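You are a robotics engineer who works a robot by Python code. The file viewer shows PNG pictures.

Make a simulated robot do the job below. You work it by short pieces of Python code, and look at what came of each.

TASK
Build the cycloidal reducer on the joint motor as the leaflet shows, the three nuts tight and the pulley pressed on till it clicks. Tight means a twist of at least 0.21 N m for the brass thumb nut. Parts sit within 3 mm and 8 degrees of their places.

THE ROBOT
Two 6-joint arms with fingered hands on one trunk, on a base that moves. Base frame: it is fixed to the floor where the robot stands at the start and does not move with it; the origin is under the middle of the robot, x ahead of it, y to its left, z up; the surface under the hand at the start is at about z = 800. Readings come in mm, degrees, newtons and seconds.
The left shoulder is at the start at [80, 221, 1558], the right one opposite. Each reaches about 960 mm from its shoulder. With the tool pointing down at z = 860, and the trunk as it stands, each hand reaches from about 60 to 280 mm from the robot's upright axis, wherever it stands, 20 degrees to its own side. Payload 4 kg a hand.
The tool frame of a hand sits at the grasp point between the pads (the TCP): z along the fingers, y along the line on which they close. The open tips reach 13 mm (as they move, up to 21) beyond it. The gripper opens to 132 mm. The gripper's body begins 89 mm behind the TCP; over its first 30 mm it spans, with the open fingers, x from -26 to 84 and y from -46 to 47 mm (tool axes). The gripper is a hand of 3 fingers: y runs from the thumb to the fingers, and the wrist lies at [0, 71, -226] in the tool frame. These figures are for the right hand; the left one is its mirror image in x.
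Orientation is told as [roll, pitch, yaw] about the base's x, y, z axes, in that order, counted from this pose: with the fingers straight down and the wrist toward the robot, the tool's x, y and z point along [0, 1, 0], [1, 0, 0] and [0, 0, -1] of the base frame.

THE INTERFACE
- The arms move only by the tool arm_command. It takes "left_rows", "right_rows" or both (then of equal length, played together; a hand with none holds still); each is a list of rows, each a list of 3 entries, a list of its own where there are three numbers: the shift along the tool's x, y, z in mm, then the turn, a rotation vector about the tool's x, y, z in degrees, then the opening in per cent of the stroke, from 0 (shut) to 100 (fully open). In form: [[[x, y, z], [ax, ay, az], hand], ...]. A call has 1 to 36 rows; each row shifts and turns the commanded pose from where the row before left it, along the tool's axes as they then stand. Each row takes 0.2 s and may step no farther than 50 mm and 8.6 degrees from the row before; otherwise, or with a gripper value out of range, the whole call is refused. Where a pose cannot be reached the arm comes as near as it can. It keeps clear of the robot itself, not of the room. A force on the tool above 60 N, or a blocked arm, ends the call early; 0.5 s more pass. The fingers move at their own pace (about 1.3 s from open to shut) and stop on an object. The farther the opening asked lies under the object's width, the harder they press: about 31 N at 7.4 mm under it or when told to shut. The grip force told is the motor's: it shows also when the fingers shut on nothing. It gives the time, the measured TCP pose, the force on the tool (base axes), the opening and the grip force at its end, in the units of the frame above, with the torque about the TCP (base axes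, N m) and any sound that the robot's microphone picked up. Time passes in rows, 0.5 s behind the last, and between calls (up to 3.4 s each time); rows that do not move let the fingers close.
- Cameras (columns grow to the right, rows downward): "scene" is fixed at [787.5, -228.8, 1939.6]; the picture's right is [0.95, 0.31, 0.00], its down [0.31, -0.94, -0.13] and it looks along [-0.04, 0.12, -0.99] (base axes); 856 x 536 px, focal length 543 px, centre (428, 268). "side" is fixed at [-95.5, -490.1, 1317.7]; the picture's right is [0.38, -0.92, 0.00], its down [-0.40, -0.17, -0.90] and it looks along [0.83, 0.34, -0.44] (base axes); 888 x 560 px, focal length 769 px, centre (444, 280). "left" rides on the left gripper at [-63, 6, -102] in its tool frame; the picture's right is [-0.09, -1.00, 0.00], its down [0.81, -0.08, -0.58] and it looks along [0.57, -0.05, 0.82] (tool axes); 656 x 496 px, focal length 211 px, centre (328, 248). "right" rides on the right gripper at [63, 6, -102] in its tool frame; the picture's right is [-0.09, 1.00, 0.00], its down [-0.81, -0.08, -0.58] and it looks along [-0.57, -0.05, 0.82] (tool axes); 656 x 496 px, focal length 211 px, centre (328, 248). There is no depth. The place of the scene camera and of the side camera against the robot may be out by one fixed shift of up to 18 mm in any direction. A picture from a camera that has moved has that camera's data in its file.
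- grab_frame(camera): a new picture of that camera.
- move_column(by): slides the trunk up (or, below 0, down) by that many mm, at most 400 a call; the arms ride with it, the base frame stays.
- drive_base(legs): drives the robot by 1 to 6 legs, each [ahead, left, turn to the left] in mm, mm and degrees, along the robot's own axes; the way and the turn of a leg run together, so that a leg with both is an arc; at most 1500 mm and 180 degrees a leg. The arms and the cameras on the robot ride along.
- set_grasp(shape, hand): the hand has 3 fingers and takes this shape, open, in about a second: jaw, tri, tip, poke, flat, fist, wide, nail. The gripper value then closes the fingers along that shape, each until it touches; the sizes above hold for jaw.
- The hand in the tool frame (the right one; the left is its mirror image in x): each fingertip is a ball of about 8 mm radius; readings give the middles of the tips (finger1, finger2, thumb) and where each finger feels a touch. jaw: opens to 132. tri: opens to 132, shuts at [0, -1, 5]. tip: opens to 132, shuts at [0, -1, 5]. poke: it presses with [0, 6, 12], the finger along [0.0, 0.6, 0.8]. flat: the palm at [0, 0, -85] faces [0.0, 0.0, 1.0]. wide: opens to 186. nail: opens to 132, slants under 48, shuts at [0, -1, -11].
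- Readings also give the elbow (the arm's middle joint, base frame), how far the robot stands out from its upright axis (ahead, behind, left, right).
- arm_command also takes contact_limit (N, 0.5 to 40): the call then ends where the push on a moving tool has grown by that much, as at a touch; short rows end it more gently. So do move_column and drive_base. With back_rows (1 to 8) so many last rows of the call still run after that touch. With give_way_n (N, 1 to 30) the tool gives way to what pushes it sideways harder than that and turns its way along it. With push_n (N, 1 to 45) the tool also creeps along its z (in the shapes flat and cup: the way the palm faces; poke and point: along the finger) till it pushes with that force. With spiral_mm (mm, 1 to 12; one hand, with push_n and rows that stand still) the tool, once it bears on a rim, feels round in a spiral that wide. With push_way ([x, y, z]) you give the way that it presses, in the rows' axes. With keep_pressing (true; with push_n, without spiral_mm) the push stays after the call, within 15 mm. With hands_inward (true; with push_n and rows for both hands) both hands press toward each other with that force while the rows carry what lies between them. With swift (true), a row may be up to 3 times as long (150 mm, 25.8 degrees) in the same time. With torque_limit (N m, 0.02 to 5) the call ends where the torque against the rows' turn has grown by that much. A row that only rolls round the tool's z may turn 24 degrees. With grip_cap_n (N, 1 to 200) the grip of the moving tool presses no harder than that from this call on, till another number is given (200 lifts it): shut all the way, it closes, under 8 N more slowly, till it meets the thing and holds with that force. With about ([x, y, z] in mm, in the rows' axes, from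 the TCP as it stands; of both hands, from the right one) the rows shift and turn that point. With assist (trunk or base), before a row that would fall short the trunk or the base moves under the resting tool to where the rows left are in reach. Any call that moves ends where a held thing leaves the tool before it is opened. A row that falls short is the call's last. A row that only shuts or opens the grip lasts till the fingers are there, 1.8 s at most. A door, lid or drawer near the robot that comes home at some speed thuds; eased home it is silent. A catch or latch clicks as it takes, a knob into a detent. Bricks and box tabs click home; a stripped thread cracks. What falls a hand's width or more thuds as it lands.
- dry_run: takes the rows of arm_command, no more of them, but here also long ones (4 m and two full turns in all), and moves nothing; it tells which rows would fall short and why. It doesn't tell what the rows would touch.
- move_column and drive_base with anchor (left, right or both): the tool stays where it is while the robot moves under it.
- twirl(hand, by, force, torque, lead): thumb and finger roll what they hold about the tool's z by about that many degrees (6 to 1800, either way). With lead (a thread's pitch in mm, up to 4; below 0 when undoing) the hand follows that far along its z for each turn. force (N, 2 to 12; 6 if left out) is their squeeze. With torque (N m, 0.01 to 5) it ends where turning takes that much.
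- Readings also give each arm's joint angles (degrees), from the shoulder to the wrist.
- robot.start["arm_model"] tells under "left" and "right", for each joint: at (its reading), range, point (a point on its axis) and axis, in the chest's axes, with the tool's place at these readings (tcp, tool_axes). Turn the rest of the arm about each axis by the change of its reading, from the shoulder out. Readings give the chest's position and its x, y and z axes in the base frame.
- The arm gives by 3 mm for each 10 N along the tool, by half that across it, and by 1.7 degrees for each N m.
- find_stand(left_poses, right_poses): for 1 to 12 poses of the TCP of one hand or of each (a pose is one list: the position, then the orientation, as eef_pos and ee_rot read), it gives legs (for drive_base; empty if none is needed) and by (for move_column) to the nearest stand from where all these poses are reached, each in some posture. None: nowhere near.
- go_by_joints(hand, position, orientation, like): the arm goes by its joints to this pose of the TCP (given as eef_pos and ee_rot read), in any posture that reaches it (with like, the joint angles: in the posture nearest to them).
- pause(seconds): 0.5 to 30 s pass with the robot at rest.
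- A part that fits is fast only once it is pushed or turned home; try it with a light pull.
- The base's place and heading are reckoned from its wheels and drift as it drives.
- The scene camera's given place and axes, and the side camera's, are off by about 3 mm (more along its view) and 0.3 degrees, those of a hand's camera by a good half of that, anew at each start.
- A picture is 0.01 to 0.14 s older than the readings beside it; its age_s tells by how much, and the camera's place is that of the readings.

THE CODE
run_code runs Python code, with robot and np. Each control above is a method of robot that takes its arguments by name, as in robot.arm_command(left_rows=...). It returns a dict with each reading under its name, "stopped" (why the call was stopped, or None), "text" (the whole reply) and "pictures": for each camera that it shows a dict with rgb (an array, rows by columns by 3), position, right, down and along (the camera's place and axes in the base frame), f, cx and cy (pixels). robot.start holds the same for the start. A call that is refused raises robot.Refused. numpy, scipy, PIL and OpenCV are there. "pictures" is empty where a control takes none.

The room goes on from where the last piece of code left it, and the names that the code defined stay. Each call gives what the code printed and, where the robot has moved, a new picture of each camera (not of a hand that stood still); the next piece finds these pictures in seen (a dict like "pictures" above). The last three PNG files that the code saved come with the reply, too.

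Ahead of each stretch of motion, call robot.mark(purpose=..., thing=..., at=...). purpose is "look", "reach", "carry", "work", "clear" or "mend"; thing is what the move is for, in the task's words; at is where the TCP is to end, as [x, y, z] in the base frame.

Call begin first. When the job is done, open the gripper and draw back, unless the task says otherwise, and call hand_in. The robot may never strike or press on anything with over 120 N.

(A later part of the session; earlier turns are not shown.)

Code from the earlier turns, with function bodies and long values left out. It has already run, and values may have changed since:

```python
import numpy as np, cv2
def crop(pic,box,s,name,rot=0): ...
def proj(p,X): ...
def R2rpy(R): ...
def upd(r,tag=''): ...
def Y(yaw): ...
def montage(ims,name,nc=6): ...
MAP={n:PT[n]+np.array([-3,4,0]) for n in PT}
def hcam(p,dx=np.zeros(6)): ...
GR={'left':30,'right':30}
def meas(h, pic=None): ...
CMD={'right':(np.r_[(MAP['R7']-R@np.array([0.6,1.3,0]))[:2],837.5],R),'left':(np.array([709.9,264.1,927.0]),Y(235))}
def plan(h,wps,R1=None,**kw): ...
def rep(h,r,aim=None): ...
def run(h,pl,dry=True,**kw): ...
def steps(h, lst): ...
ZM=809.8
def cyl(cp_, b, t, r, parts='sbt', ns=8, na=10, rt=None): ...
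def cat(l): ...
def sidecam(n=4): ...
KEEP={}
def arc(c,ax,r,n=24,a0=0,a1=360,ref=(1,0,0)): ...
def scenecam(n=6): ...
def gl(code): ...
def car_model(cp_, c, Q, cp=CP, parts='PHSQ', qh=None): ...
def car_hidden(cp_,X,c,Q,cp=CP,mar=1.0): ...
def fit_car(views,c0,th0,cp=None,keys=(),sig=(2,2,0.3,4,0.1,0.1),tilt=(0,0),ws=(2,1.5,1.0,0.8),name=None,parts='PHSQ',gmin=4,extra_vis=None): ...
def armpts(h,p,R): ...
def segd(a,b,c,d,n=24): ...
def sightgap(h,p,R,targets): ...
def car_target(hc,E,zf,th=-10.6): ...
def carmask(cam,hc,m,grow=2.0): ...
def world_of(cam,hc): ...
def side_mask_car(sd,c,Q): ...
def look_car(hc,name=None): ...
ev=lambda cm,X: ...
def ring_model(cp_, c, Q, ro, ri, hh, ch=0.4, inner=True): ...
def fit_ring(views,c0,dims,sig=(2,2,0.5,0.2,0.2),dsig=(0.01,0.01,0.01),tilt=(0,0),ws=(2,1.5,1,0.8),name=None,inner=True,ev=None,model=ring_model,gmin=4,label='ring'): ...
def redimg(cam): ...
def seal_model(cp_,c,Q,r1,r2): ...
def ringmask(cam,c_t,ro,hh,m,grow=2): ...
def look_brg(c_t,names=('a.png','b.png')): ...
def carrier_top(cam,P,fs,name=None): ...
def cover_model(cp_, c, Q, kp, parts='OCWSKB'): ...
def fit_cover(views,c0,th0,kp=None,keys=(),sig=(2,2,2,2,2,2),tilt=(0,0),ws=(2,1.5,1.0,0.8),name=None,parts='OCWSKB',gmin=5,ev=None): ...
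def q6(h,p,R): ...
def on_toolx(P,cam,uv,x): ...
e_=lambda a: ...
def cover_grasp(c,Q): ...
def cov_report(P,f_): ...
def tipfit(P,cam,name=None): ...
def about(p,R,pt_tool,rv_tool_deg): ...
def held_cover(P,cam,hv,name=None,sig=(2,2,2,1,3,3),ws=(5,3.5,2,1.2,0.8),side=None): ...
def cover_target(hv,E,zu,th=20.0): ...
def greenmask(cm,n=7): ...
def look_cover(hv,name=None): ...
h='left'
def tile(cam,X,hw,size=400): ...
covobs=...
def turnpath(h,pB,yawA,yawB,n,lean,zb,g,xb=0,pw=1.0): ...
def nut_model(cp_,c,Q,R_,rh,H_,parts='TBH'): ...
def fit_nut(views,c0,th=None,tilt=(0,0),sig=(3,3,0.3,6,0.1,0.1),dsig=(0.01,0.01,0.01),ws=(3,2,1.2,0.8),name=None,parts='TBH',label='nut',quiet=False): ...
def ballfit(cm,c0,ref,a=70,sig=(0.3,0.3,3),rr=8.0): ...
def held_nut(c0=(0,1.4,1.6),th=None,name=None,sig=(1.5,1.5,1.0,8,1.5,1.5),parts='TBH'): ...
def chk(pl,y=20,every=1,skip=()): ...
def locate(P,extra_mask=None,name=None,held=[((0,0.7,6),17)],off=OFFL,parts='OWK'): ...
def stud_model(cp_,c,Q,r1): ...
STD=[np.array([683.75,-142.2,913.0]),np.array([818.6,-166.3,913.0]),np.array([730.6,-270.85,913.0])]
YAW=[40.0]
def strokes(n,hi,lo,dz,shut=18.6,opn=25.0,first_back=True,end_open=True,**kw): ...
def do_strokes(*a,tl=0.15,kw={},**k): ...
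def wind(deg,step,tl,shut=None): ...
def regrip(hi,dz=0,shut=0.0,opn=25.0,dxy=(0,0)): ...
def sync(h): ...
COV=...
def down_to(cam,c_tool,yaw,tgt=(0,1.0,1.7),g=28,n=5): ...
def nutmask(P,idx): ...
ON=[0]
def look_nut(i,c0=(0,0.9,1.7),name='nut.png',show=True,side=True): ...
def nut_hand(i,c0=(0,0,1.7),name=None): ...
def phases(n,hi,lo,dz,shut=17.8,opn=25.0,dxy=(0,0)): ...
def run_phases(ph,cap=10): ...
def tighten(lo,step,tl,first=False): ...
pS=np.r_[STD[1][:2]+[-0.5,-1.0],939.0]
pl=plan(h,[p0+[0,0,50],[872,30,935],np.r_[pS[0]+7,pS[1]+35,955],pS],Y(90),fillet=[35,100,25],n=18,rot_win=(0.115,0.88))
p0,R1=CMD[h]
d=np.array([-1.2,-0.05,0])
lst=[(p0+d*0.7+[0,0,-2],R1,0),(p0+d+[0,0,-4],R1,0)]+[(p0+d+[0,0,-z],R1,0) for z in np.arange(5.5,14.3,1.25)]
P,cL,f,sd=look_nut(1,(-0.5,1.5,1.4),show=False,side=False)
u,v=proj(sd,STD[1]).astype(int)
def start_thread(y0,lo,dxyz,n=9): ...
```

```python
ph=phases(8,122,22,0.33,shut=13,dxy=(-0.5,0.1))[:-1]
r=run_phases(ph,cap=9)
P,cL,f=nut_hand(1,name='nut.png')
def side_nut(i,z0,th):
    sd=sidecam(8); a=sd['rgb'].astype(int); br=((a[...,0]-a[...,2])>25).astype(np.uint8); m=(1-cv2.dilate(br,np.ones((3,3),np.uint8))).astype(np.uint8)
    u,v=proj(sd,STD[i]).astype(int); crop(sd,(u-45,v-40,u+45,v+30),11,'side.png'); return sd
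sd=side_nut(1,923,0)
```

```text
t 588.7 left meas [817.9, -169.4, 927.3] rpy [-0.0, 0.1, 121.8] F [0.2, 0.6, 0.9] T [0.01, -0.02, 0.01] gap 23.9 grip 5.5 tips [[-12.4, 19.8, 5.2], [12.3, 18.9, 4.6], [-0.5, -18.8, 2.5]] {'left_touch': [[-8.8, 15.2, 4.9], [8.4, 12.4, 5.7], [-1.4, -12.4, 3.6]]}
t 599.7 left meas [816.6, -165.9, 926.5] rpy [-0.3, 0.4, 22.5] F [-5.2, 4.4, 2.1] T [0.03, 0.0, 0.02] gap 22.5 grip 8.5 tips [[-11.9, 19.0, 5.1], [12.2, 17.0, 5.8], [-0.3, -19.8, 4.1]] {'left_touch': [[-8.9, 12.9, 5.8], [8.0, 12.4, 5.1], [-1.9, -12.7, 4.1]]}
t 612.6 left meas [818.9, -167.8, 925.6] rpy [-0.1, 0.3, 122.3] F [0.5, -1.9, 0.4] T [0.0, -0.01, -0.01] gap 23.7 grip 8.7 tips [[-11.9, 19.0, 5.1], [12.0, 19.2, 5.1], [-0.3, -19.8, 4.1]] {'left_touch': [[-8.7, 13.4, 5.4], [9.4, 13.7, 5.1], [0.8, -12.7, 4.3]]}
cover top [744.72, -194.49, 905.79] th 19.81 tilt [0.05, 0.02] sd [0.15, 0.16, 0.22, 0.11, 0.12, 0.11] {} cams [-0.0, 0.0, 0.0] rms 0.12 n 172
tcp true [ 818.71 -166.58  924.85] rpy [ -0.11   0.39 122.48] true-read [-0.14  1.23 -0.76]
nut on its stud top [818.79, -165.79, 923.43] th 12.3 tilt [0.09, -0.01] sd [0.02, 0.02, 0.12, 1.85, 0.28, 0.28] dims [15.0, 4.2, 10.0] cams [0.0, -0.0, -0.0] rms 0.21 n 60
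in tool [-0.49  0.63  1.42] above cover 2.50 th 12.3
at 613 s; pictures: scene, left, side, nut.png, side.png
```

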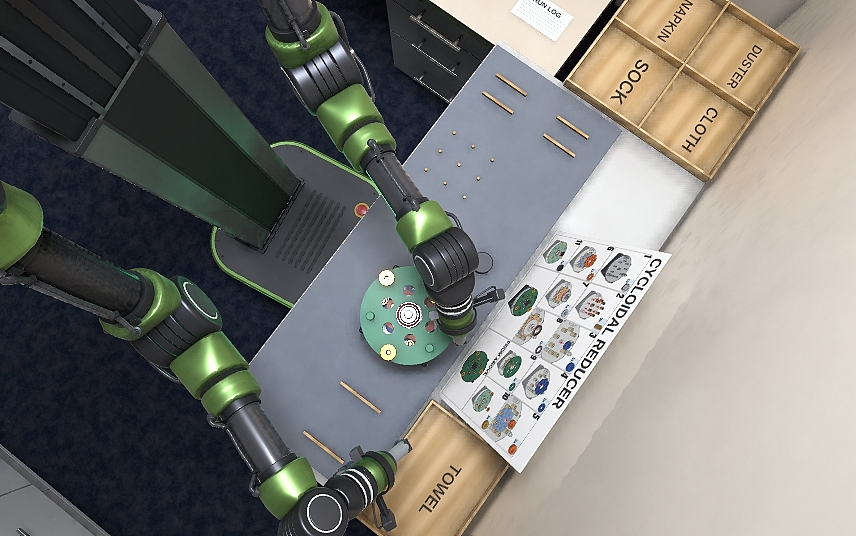

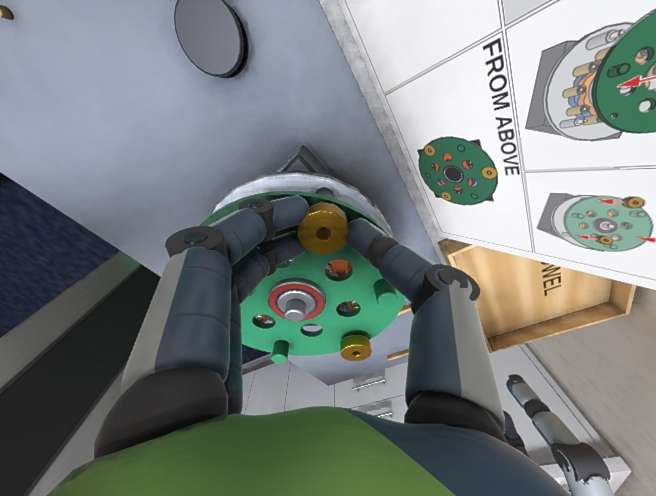

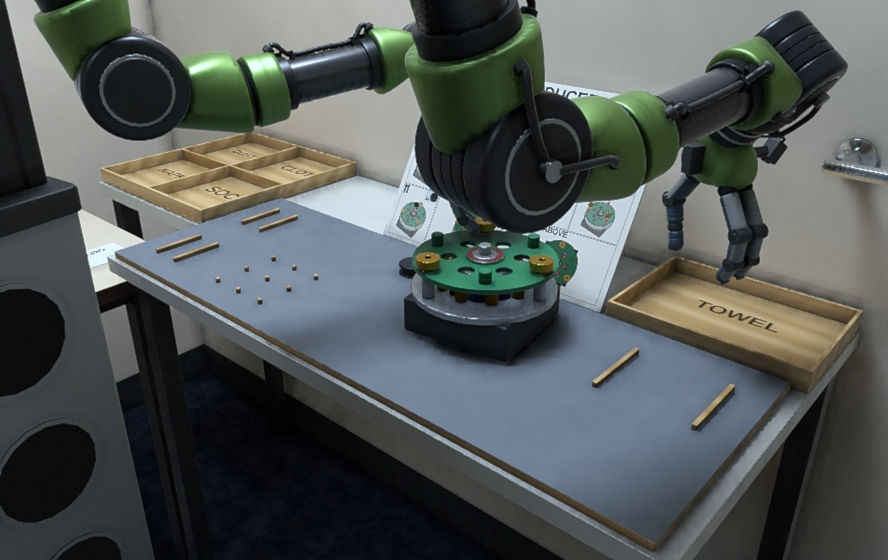

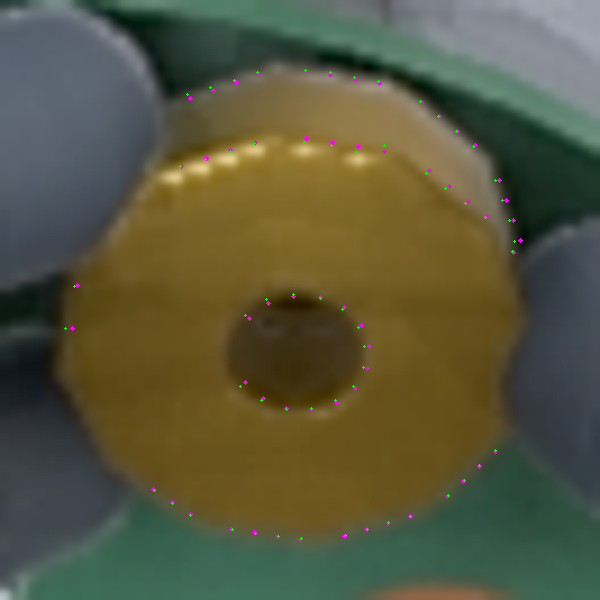

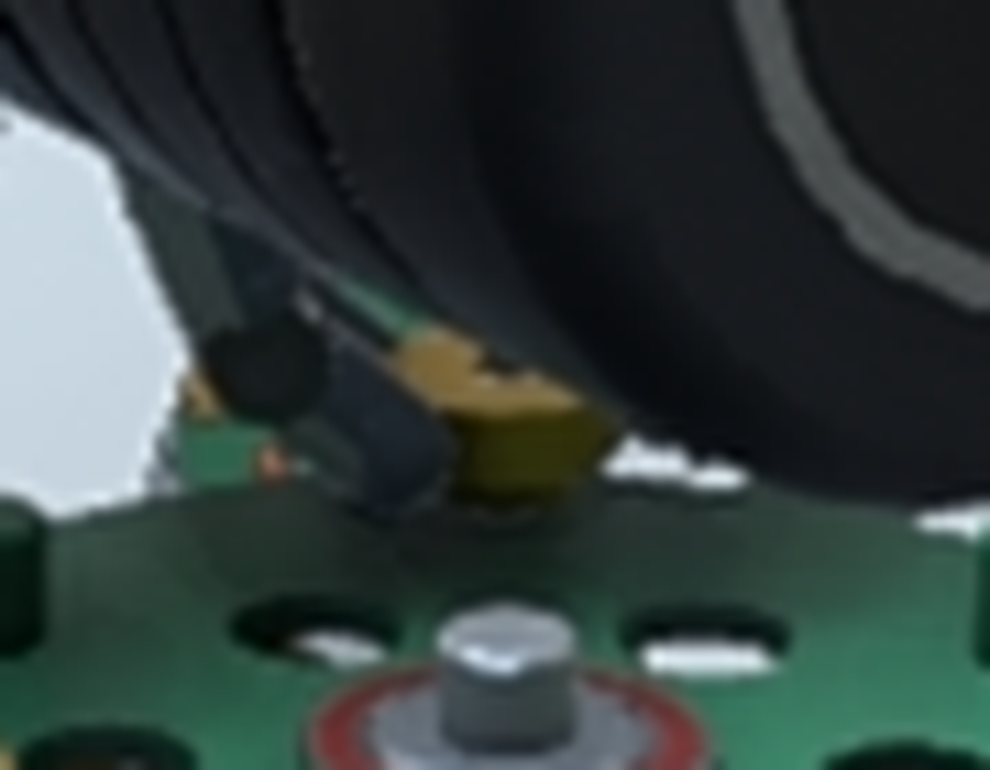

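```python
ph=phases(7,122,22,0.28,shut=13)[:-1]
r=run_phases(ph,cap=9)
P,cL,f=nut_hand(1,name='nut.png')
```

```text
t 623.3 left meas [816.5, -166.2, 924.9] rpy [-0.2, 0.1, 22.4] F [-2.5, 1.4, -0.1] T [0.06, -0.03, 0.0] gap 24.0 grip 9.0 tips [[-12.1, 18.0, 4.3], [11.2, 17.7, 5.2], [-0.6, -18.2, 2.7]] {'left_touch': [[-7.2, 14.6, 4.1], [7.4, 13.8, 5.2], [-0.1, -11.9, 2.8]]}
t 636.2 left meas [818.3, -167.4, 923.9] rpy [0.1, 0.2, 122.0] F [-0.1, 0.3, -0.7] T [0.02, 0.02, -0.07] gap 23.1 grip 6.3 tips [[-11.6, 18.6, 4.6], [11.2, 17.7, 5.2], [0.5, -20.5, 4.6]] {'left_touch': [[-10.2, 12.4, 4.4], [8.5, 12.0, 4.7], [-1.9, -13.8, 4.3]]}
t 640.9 left meas [819.0, -168.0, 923.9] rpy [0.1, 0.3, 122.2] F [0.1, -2.2, -0.4] T [-0.02, 0.01, 0.01] gap 24.0 grip 8.9 tips [[-11.4, 18.0, 5.8], [12.1, 19.3, 5.9], [-0.1, -20.4, 3.2]] {'left_touch': [[-10.3, 13.4, 5.2], [8.7, 12.8, 5.6], [0.0, -12.4, 3.3]]}
cover top [744.37, -195.09, 906.06] th 19.83 tilt [0.13, -0.07] sd [0.16, 0.16, 0.21, 0.1, 0.11, 0.1] {} cams [-0.0, 0.0, 0.0] rms 0.13 n 176
tcp true [ 819.22 -166.18  922.76] rpy [  0.14   0.43 122.39] true-read [ 0.24  1.82 -1.18]
nut on its stud top [818.79, -165.79, 921.38] th 3.4 tilt [0.05, 0.04] sd [0.02, 0.02, 0.12, 1.76, 0.28, 0.27] dims [15.0, 4.2, 10.0] cams [0.0, -0.0, 0.0] rms 0.19 n 63
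in tool [0.14 0.57 1.37] above cover 0.45 th 3.4
at 641 s; pictures: scene, side, nut.png
```

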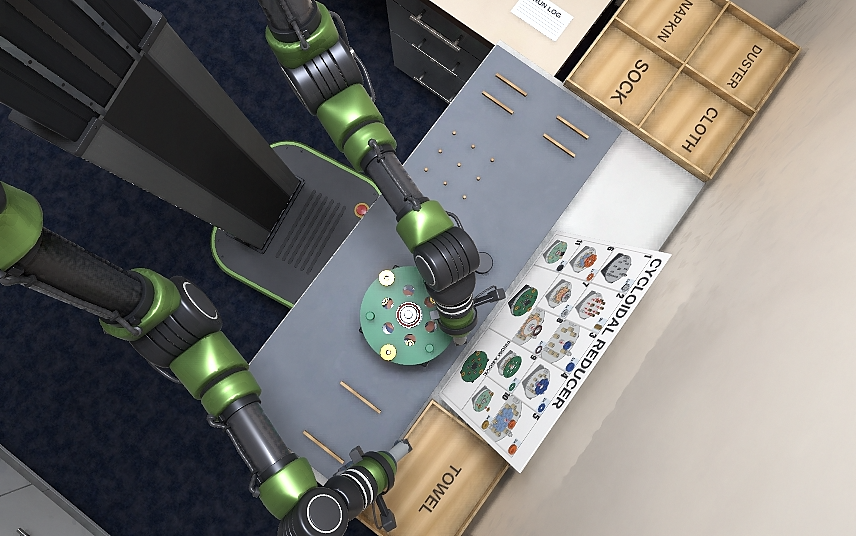

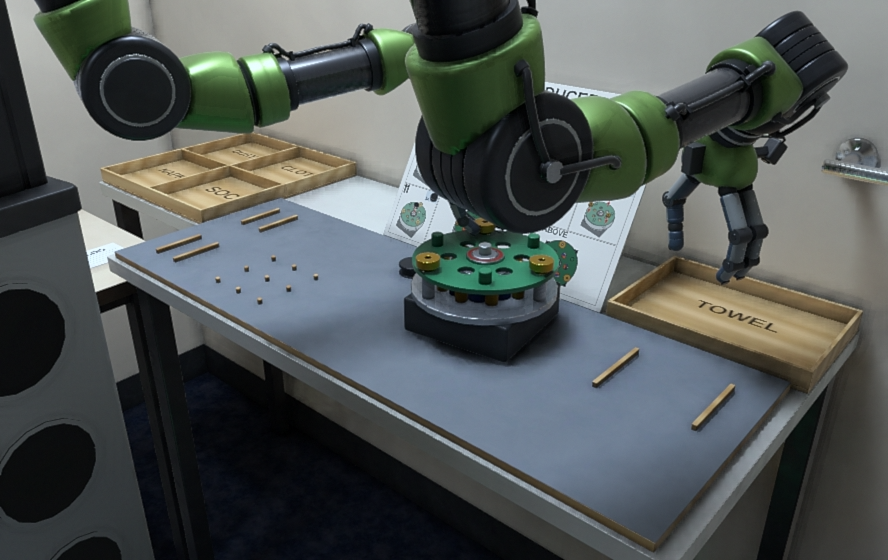

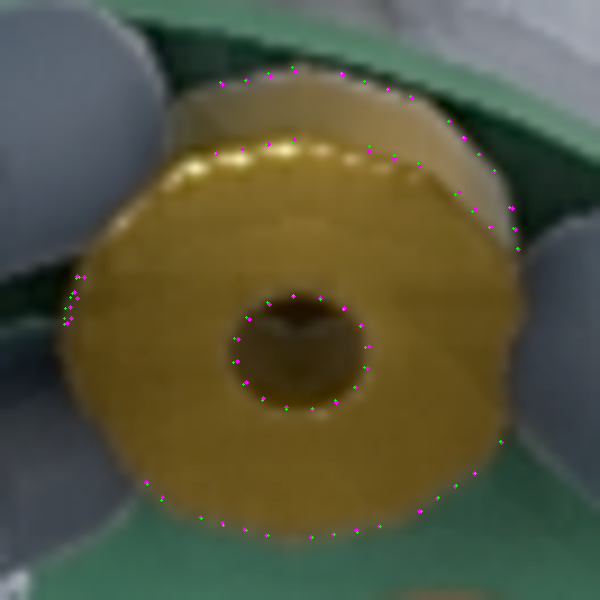

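```python
r=tighten(22,6.25,0.29,first=True)
if not r.get('stopped') and r['left_wrist_torque'][2]<0.27:
    r=regrip(118,dz=0.3); T0=r['left_wrist_torque'][2]
    P,cL,f=nut_hand(1)
    r=tighten(24,4,float(np.clip(0.32-T0,0.24,0.36)))
P,cL,f=nut_hand(1,name='nut.png'); print(YAW)
```

```text
t 644.8 left meas [816.7, -166.1, 923.7] rpy [-0.3, 0.4, 22.3] F [-2.9, 0.0, 0.9] T [0.01, -0.02, 0.07] gap 23.0 grip 30.5 tips [[-11.4, 18.0, 5.8], [11.3, 15.8, 4.1], [-0.8, -19.3, 2.6]] {'left_touch': [[-10.4, 13.5, 5.5], [9.1, 11.7, 4.0], [-1.1, -12.9, 2.9]]}
t 648.9 left meas [817.5, -167.4, 923.6] rpy [0.1, 0.1, 118.0] F [-0.1, -2.9, -0.2] T [0.06, 0.04, -0.02] gap 22.3 grip 30.8 tips [[-11.4, 18.0, 5.8], [12.3, 15.8, 4.8], [-0.8, -19.3, 2.6]] {'left_touch': [[-10.5, 13.3, 4.6], [9.0, 11.6, 4.7], [-1.8, -12.6, 2.5]]}
cover top [744.12, -194.12, 906.85] th 19.77 tilt [0.06, 0.01] sd [0.15, 0.15, 0.22, 0.1, 0.11, 0.11] {} cams [0.0, 0.0, -0.0] rms 0.12 n 169
tcp true [ 817.98 -166.48  921.75] rpy [  0.09   0.25 118.29] true-read [ 0.45  0.9  -1.84]
nut on its stud top [818.79, -165.79, 921.08] th 2.3 tilt [0.08, 0.02] sd [0.02, 0.02, 0.12, 1.83, 0.28, 0.27] dims [15.0, 4.2, 10.0] cams [0.0, -0.0, 0.0] rms 0.21 n 59
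in tool [-1.04  0.23  0.67] above cover 0.15 th 2.3
t 653.9 left meas [817.4, -165.4, 923.2] rpy [0.1, 0.2, 26.7] F [-5.3, 3.4, -0.8] T [0.04, -0.02, 0.1] gap 22.1 grip 30.5 tips [[-12.7, 18.1, 4.6], [12.4, 15.3, 4.1], [-0.8, -19.3, 2.6]] {'left_touch': [[-9.7, 12.9, 3.7], [9.0, 10.0, 4.0], [-0.7, -13.3, 2.6]]}
cover top [744.06, -193.75, 906.49] th 19.53 tilt [0.22, 0.13] sd [0.04, 0.03, 0.06, 0.04, 0.06, 0.05] {} cams [0.0, -0.0, -0.0] rms 0.17 n 235
tcp true [ 817.76 -164.52  921.78] rpy [-0.18  0.16 27.22] true-read [ 0.34  0.88 -1.4 ]
nut on its stud top [818.8, -165.8, 921.42] th 35.4 tilt [-0.14, -0.06] sd [0.02, 0.02, 0.15, 1.7, 0.28, 0.29] dims [15.0, 4.2, 10.0] cams [0.0, -0.0, -0.0] rms 0.23 n 57
in tool [-1.61  0.34  0.36] above cover 0.49 th 5.4
[26]
at 654 s; pictures: scene, left, side, nut.png
```

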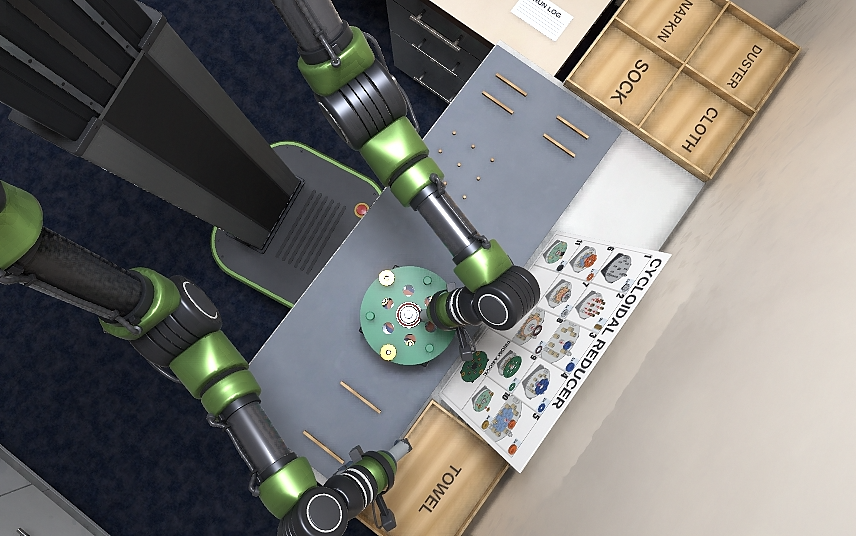

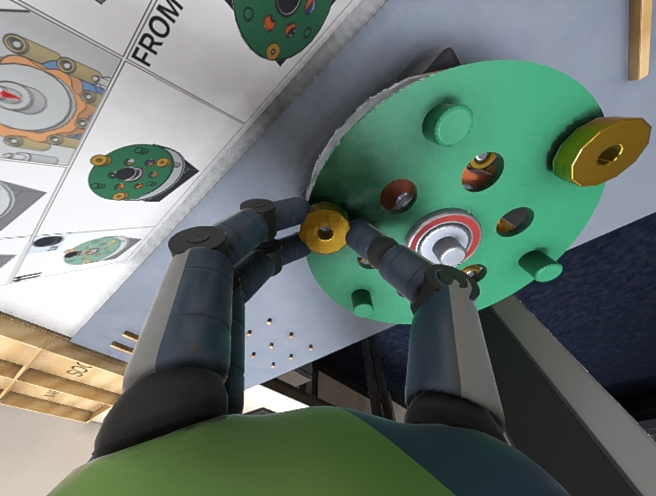

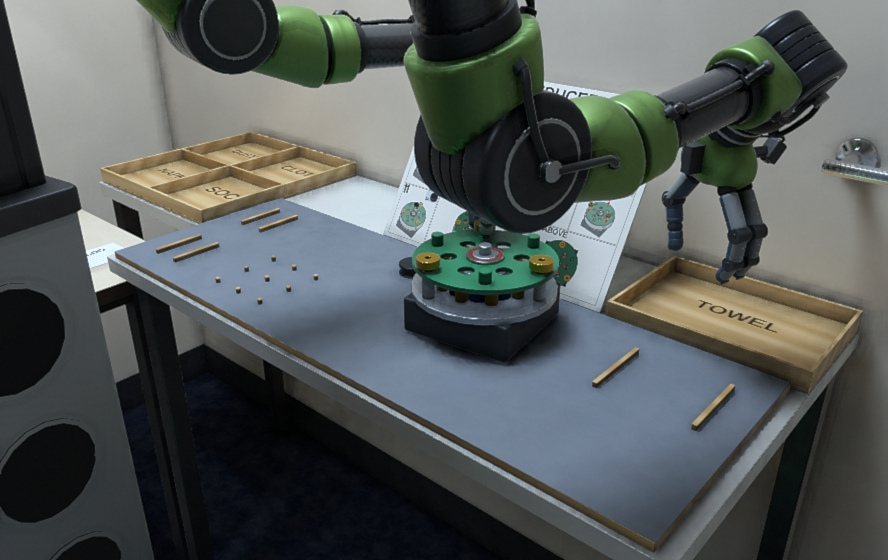

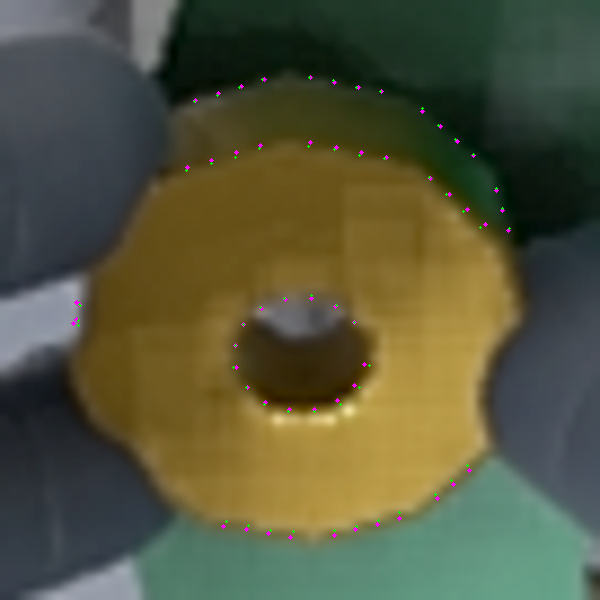

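```python
r=regrip(105,dz=0.0,dxy=(0,-0.3)); T0=r['left_wrist_torque'][2]
P,cL,f=nut_hand(1)
r=tighten(26,3,float(np.clip(0.32-T0,0.24,0.37)))
P,cL,f=nut_hand(1,name='nut.png'); print(YAW)
```

```text
t 658.4 left meas [818.5, -167.4, 922.7] rpy [0.1, 0.1, 105.2] F [0.4, -2.3, 0.8] T [0.08, 0.0, -0.02] gap 22.1 grip 31.4 tips [[-12.0, 18.0, 4.5], [11.9, 16.5, 5.2], [0.1, -17.9, 2.7]] {'left_touch': [[-8.3, 13.6, 5.5], [8.4, 12.7, 5.3], [1.1, -11.8, 2.8]]}
cover top [744.64, -194.05, 906.12] th 19.87 tilt [-0.02, 0.09] sd [0.13, 0.09, 0.15, 0.09, 0.1, 0.09] {} cams [-0.0, -0.0, 0.0] rms 0.11 n 172
tcp true [ 818.46 -166.72  921.73] rpy [ -0.03   0.11 105.32] true-read [-0.05  0.68 -0.97]
nut on its stud top [818.8, -165.79, 921.33] th 4.2 tilt [0.06, -0.04] sd [0.02, 0.02, 0.12, 1.87, 0.29, 0.27] dims [15.0, 4.2, 10.0] cams [0.0, -0.0, -0.0] rms 0.18 n 56
in tool [-0.57  0.81  0.4 ] above cover 0.40 th 4.2
t 663.1 left meas [817.3, -168.2, 921.6] rpy [0.2, 0.2, 70.2] F [-2.3, 0.6, 0.5] T [0.09, -0.01, 0.21] gap 22.0 grip 30.8 tips [[-11.3, 17.4, 4.1], [11.9, 16.5, 5.2], [0.1, -17.9, 2.7]] STOP stopped in row 13 (left hand): the torque grew by the amount asked; the commanded pose is now the measured one {'left_touch': [[-8.2, 14.1, 5.3], [8.3, 13.0, 4.8], [-0.3, -12.5, 3.7]], 'stopped in row 13 (left hand)': 'the torque grew by the amount asked; the commanded pose is now the measured one'}
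cover top [744.43, -195.61, 905.32] th 20.23 tilt [-0.05, 0.15] sd [0.07, 0.05, 0.07, 0.07, 0.07, 0.07] {} cams [-0.0, 0.0, 0.0] rms 0.13 n 206
tcp true [ 817.66 -166.41  921.55] rpy [ 0.04  0.16 70.02] true-read [ 0.32  1.78 -0.09]
nut on its stud top [818.8, -165.8, 921.45] th 6.5 tilt [-0.04, -0.06] sd [0.02, 0.02, 0.13, 1.94, 0.29, 0.28] dims [15.0, 4.2, 10.0] cams [-0.0, -0.0, -0.0] rms 0.20 n 50
in tool [-0.86  0.97  0.09] above cover 0.52 th 6.5
[np.float64(70.22084944099699)]
at 663 s; pictures: scene, left, side, nut.png
```

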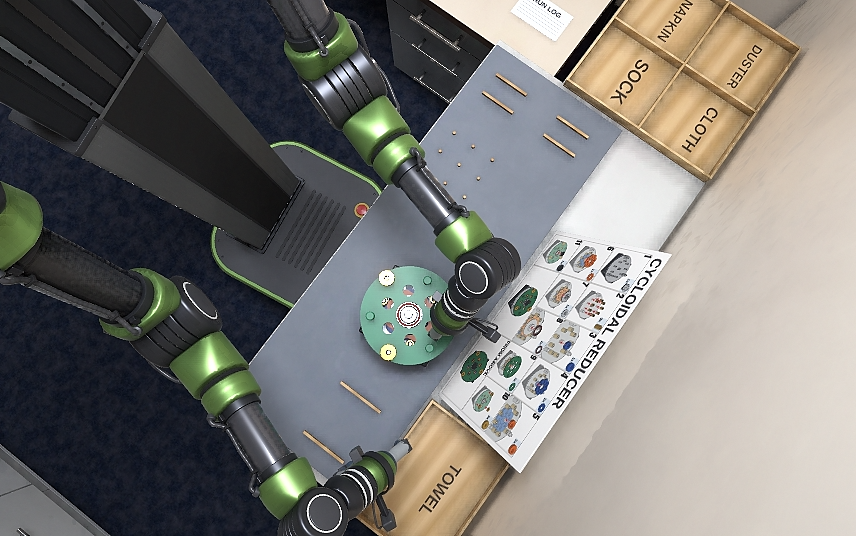

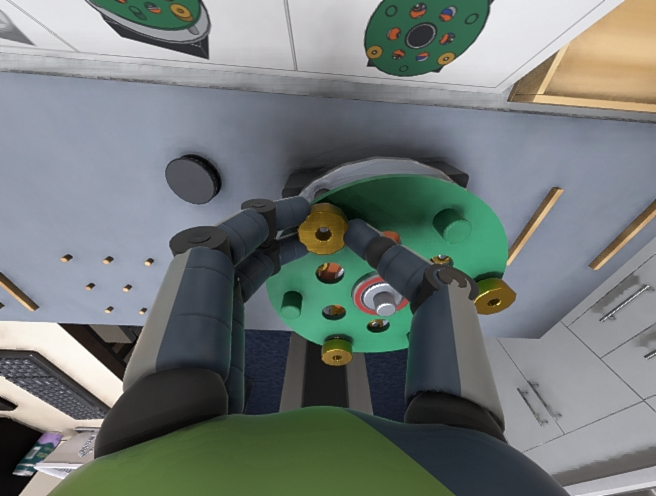

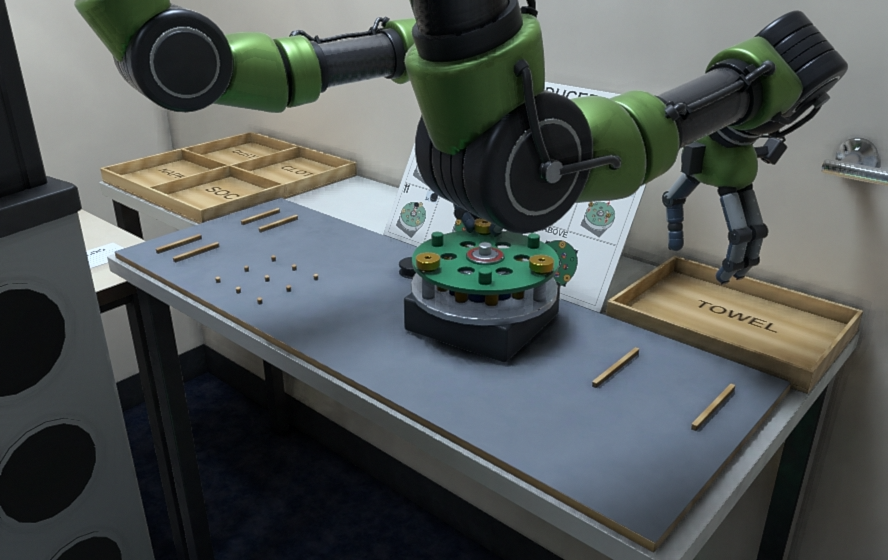

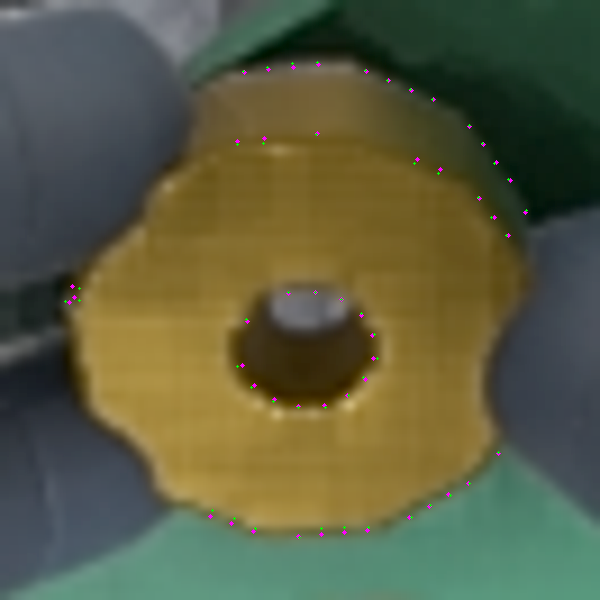

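```python
r=wind(7.5,1.5,0.2)
P,cL,f=nut_hand(1); print(YAW)
KEEP['n1_end']=P
```

```text
t 665.5 left meas [816.8, -166.0, 922.5] rpy [-0.1, 0.3, 62.9] F [-3.6, 0.2, 0.0] T [0.07, 0.01, 0.43] gap 21.9 grip 30.8 tips [[-12.5, 17.3, 4.9], [11.6, 16.6, 4.2], [0.1, -17.9, 2.7]] {'left_touch': [[-7.9, 14.0, 4.7], [8.0, 13.3, 3.7], [1.1, -11.8, 3.6]]}
cover top [744.06, -193.11, 906.18] th 19.70 tilt [0.14, 0.19] sd [0.06, 0.04, 0.07, 0.06, 0.07, 0.07] {} cams [0.0, -0.0, 0.0] rms 0.13 n 211
tcp true [ 817.18 -166.03  921.5 ] rpy [-0.41  0.3  63.25] true-read [ 0.42 -0.01 -0.98]
nut on its stud top [818.8, -165.8, 921.59] th 30.3 tilt [-0.04, -0.03] sd [0.02, 0.02, 0.12, 1.87, 0.28, 0.28] dims [15.0, 4.2, 10.0] cams [-0.0, 0.0, -0.0] rms 0.17 n 53
in tool [-1.34  0.94 -0.09] above cover 0.66 th 0.3
[np.float64(62.720849440996986)]
at 665 s; pictures: scene, left, side
```

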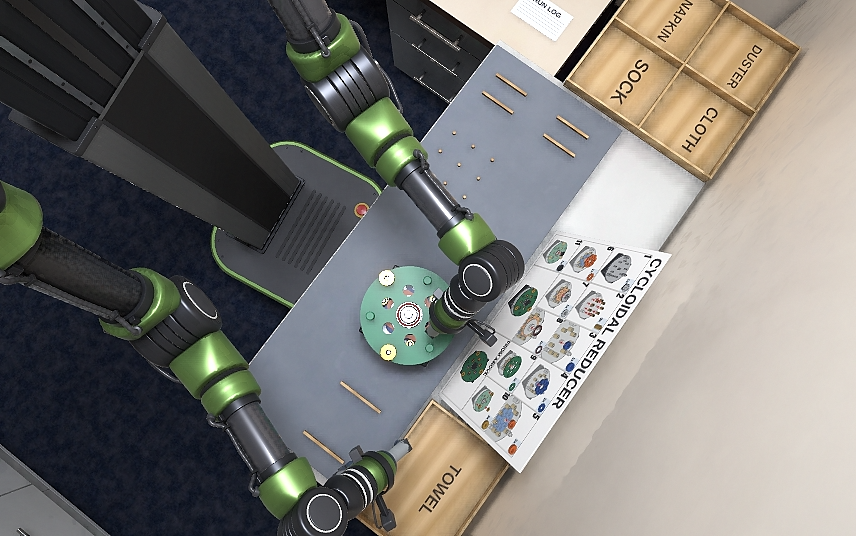

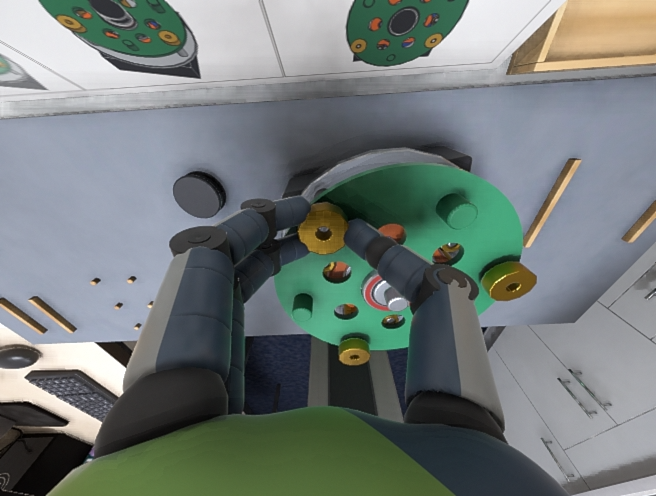

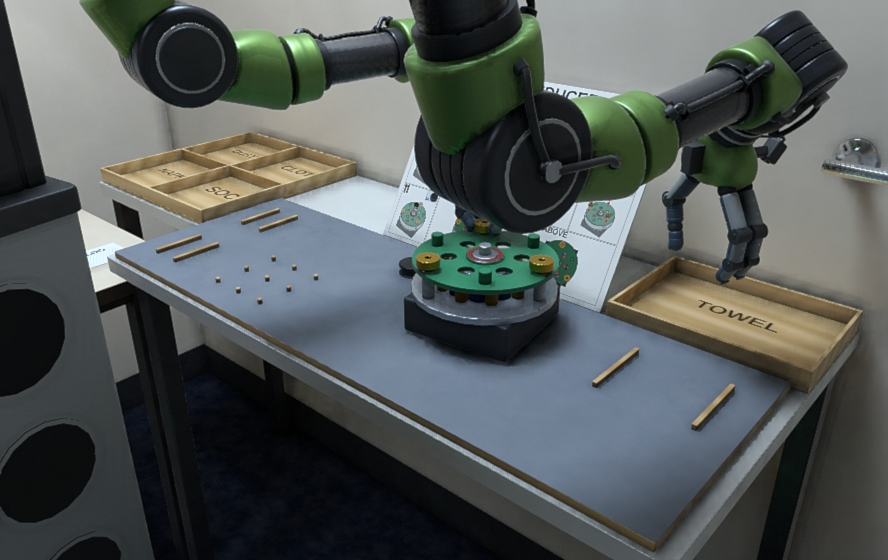

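```python
ON.append(1); covobs.append((STD[1][:2],15,ZM,921.2,'nut1'))
pul=MAP['pul'].copy(); ims=[]; PV=[]
for k in ['n1_end','cv7','cv6','cv0','b3','car5','od4','nC0']:
    cm=hcam(KEEP[k]); cm['tcp']=KEEP[k]['tcp']; PV.append(cm); d=cm['position']-pul
    print(k,np.round(proj(cm,pul)),'dist %.0f elev %.0f'%(np.linalg.norm(d),np.degrees(np.arcsin(d[2]/np.linalg.norm(d)))))
    im=tile(cm,pul-[0,0,8],40); ims.append((255*(im/255.)**0.6).astype(np.uint8))
montage(ims,'pul.png',4)
sc=scenecam(8); crop(KEEP['scene_n2'],(530,225,600,285),16,'leaf.png',rot=0)
```

```text
n1_end [198. 198.] dist 247 elev 53
cv7 [566. 132.] dist 288 elev 51
cv6 [573. 136.] dist 279 elev 50
cv0 [292. 317.] dist 251 elev 36
b3 [542. 129.] dist 276 elev 50
car5 [539.  79.] dist 272 elev 54
od4 [137. 196.] dist 275 elev 44
nC0 [268. 389.] dist 364 elev 20
at 665 s; pictures: pul.png, leaf.png
```

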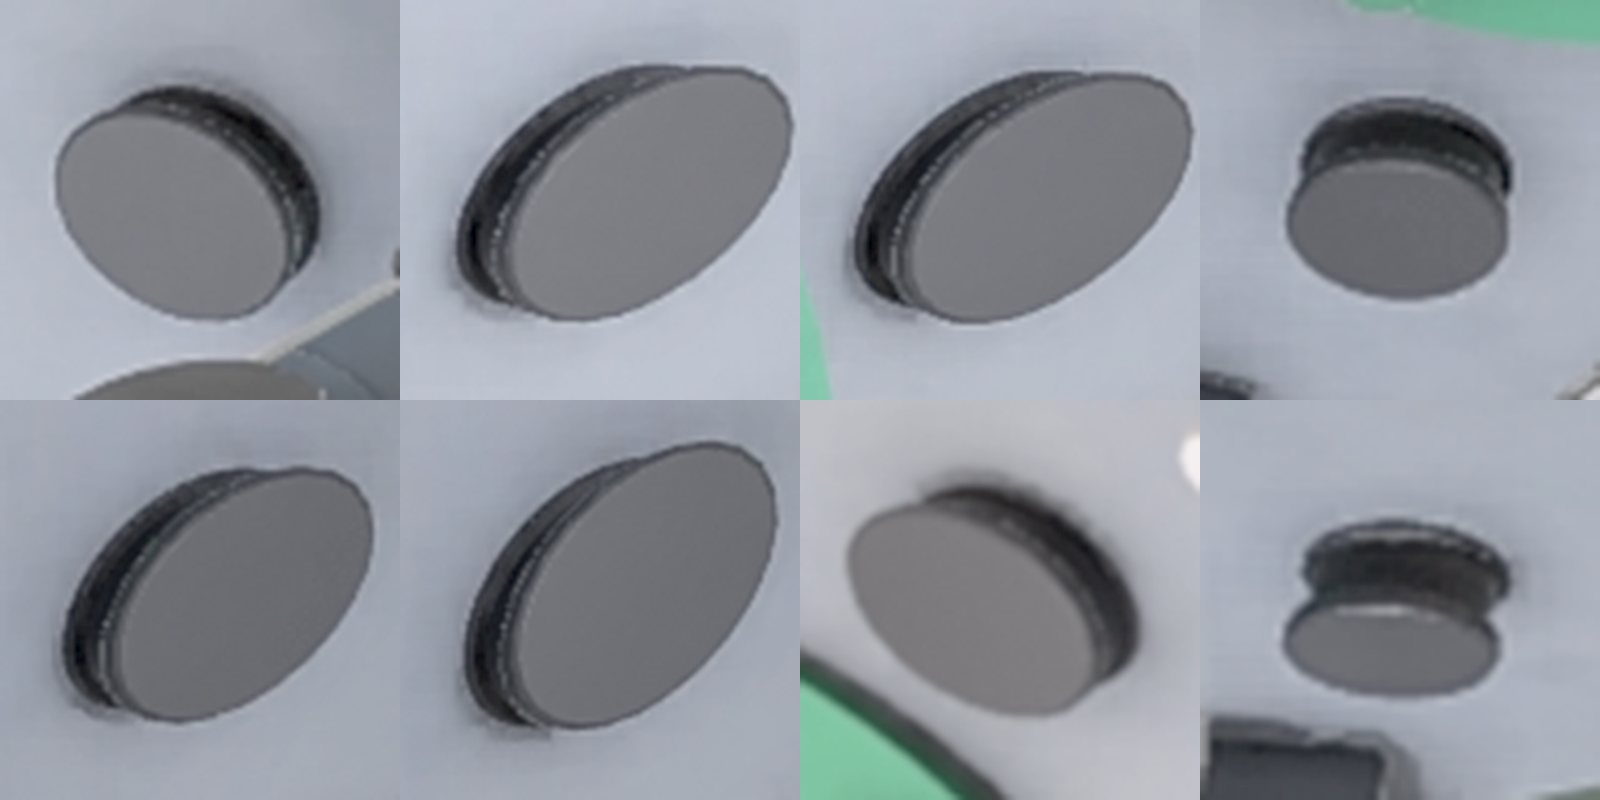

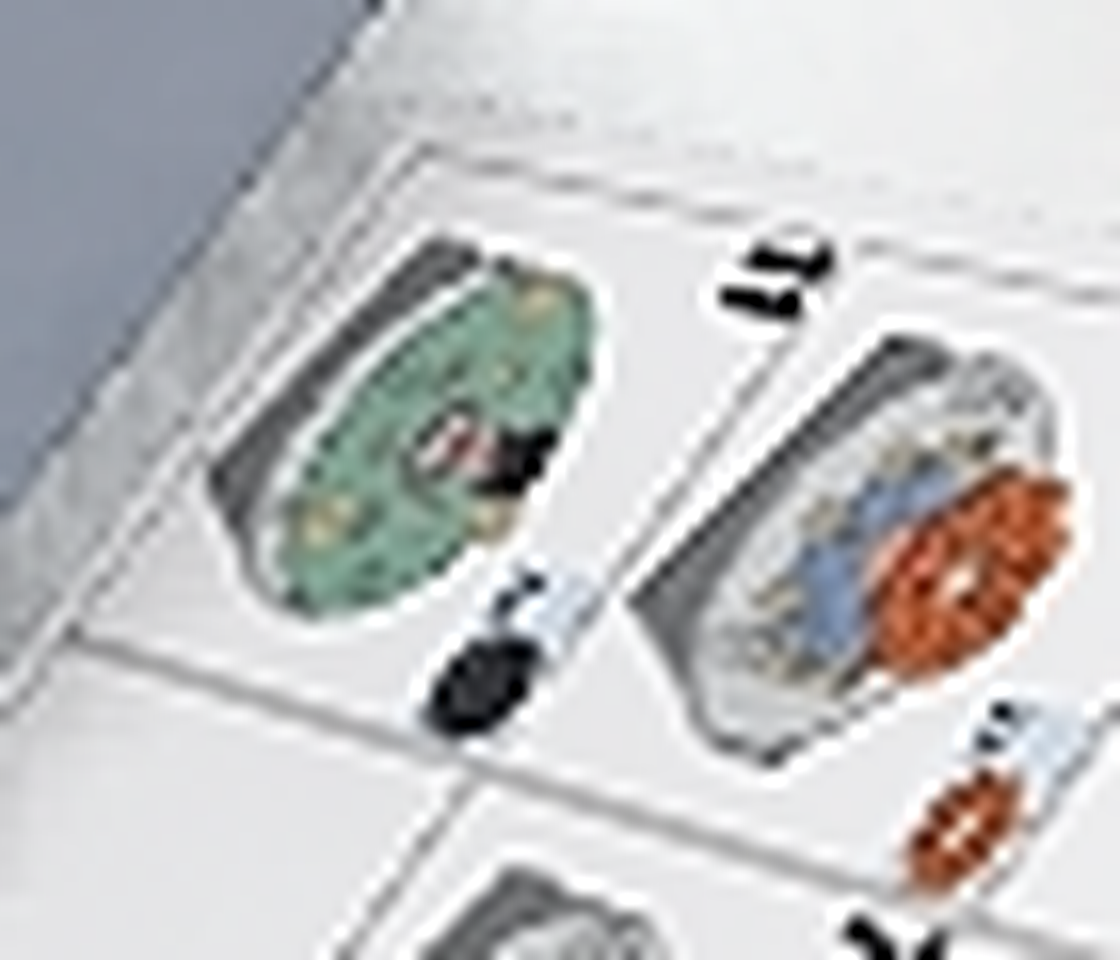

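```python
def pul_model(cp_,c,Q,R_,t1,H_,parts='full'):
    up=Q[:,2]; l=[cyl(cp_,c-up*t1,c-up*0.3,R_,'t',4,22)]
    v=cp_-c; v=v-up*(v@up)
    l.append(arc(c-up*(H_-0.3),up,R_,18,-70,70,ref=v))
    l.append(arc(c-up*t1,up,R_,14,-60,60,ref=v))
    l.append(arc(c-up*0.3,up,R_-0.2,14,-60,60,ref=v))
    return cat(l)
fp=fit_ring([(v,None,1.5) for v in [PV[0],PV[1],PV[3],PV[4],PV[6],PV[7]]],pul,(21.8,3.5,16.0),sig=(0.5,0.5,0.05,0.05,0.05),dsig=(0.7,1.0,1.0),ws=(2,1.3,1,0.8),model=pul_model,name='pul.png',label='pulley')
fp2=fit_ring([(KEEP['side_n2'],None,0.01),(KEEP['scene_n2'],None,0.01)],pul,fp['d'],sig=(1,1,1,0.05,0.05),dsig=(0.01,0.01,0.01),ws=(1.5,1,0.8),model=pul_model,label='pulley fixed cams',ev=lambda cam,X:(proj(cam,X)[:,0]<411)|(cam['position'][2]>1800))
def shaft_model(cp_,c,Q,r1): return cat([cyl(cp_,c-[0,0,10.5],c-[0,0,1.2],r1,'s',8,12),arc(c-[0,0,0.4],(0,0,1),r1-0.5,14,110,250,ref=cp_-c)])
cE=locate(KEEP['n1_end'],extra_mask=nutmask(KEEP['n1_end'],[0,2]))
def brg_model(cp_,c,Q,r1,r2): return cat([arc(c,(0,0,1),r1,40),arc(c,(0,0,1),r2,40)])
fb=fit_ring([(KEEP['scene_n2'],None,0.01),(KEEP['side_n2'],None,0.01)],np.r_[COV['c'][:2],909.6],(22.0,17.8),sig=(1,1,0.7,0.05,0.05),dsig=(0.5,0.5),ws=(1.5,1,0.8),model=brg_model,label='bearing seal',name='brg.png')
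fsh=fit_ring([(KEEP['side_n2'],None,0.01)],np.r_[fb['c'][:2],922.5],(7.85,),sig=(0.5,0.5,0.7,0.05,0.05),dsig=(0.3,),ws=(1.5,1,0.8),model=shaft_model,label='shaft')
```

```text
pulley top [849.13, -44.47, 826.1] tilt [-0.01, 0.0] sd [0.39, 0.4, 0.05, 0.05, 0.05] dims [21.72, 4.48, 16.07] cams [0.2, -1.2, -0.8, 0.5, -0.4, -1.5, -0.1, 0.2, -0.1, -0.1, -0.2, -0.8, -0.1, -1.2, 1.5, 0.5, 0.1, -1.2] rms 0.12 n 399
pulley fixed cams top [848.43, -44.8, 826.37] tilt [0.0, -0.0] sd [0.22, 0.19, 0.23, 0.05, 0.05] dims [21.72, 4.48, 16.07] cams [0.0, -0.0, -0.0, 0.0, 0.0, 0.0] rms 0.22 n 95
cover top [744.06, -193.11, 906.18] th 19.70 tilt [0.14, 0.19] sd [0.06, 0.04, 0.07, 0.06, 0.07, 0.07] {} cams [0.0, -0.0, 0.0] rms 0.13 n 211
tcp true [ 817.18 -166.03  921.5 ] rpy [-0.41  0.3  63.25] true-read [ 0.42 -0.01 -0.98]
bearing seal top [744.06, -193.62, 909.63] tilt [0.0, 0.0] sd [0.15, 0.12, 0.13, 0.05, 0.05] dims [21.64, 18.35] cams [0.0, -0.0, -0.0, -0.0, 0.0, 0.0] rms 0.18 n 157
shaft top [744.07, -193.54, 922.65] tilt [0.0, 0.0] sd [0.45, 0.21, 0.28, 0.05, 0.05] dims [7.73] cams [-0.0, -0.0, -0.0] rms 0.11 n 29
at 665 s; pictures: pul.png, brg.png
```

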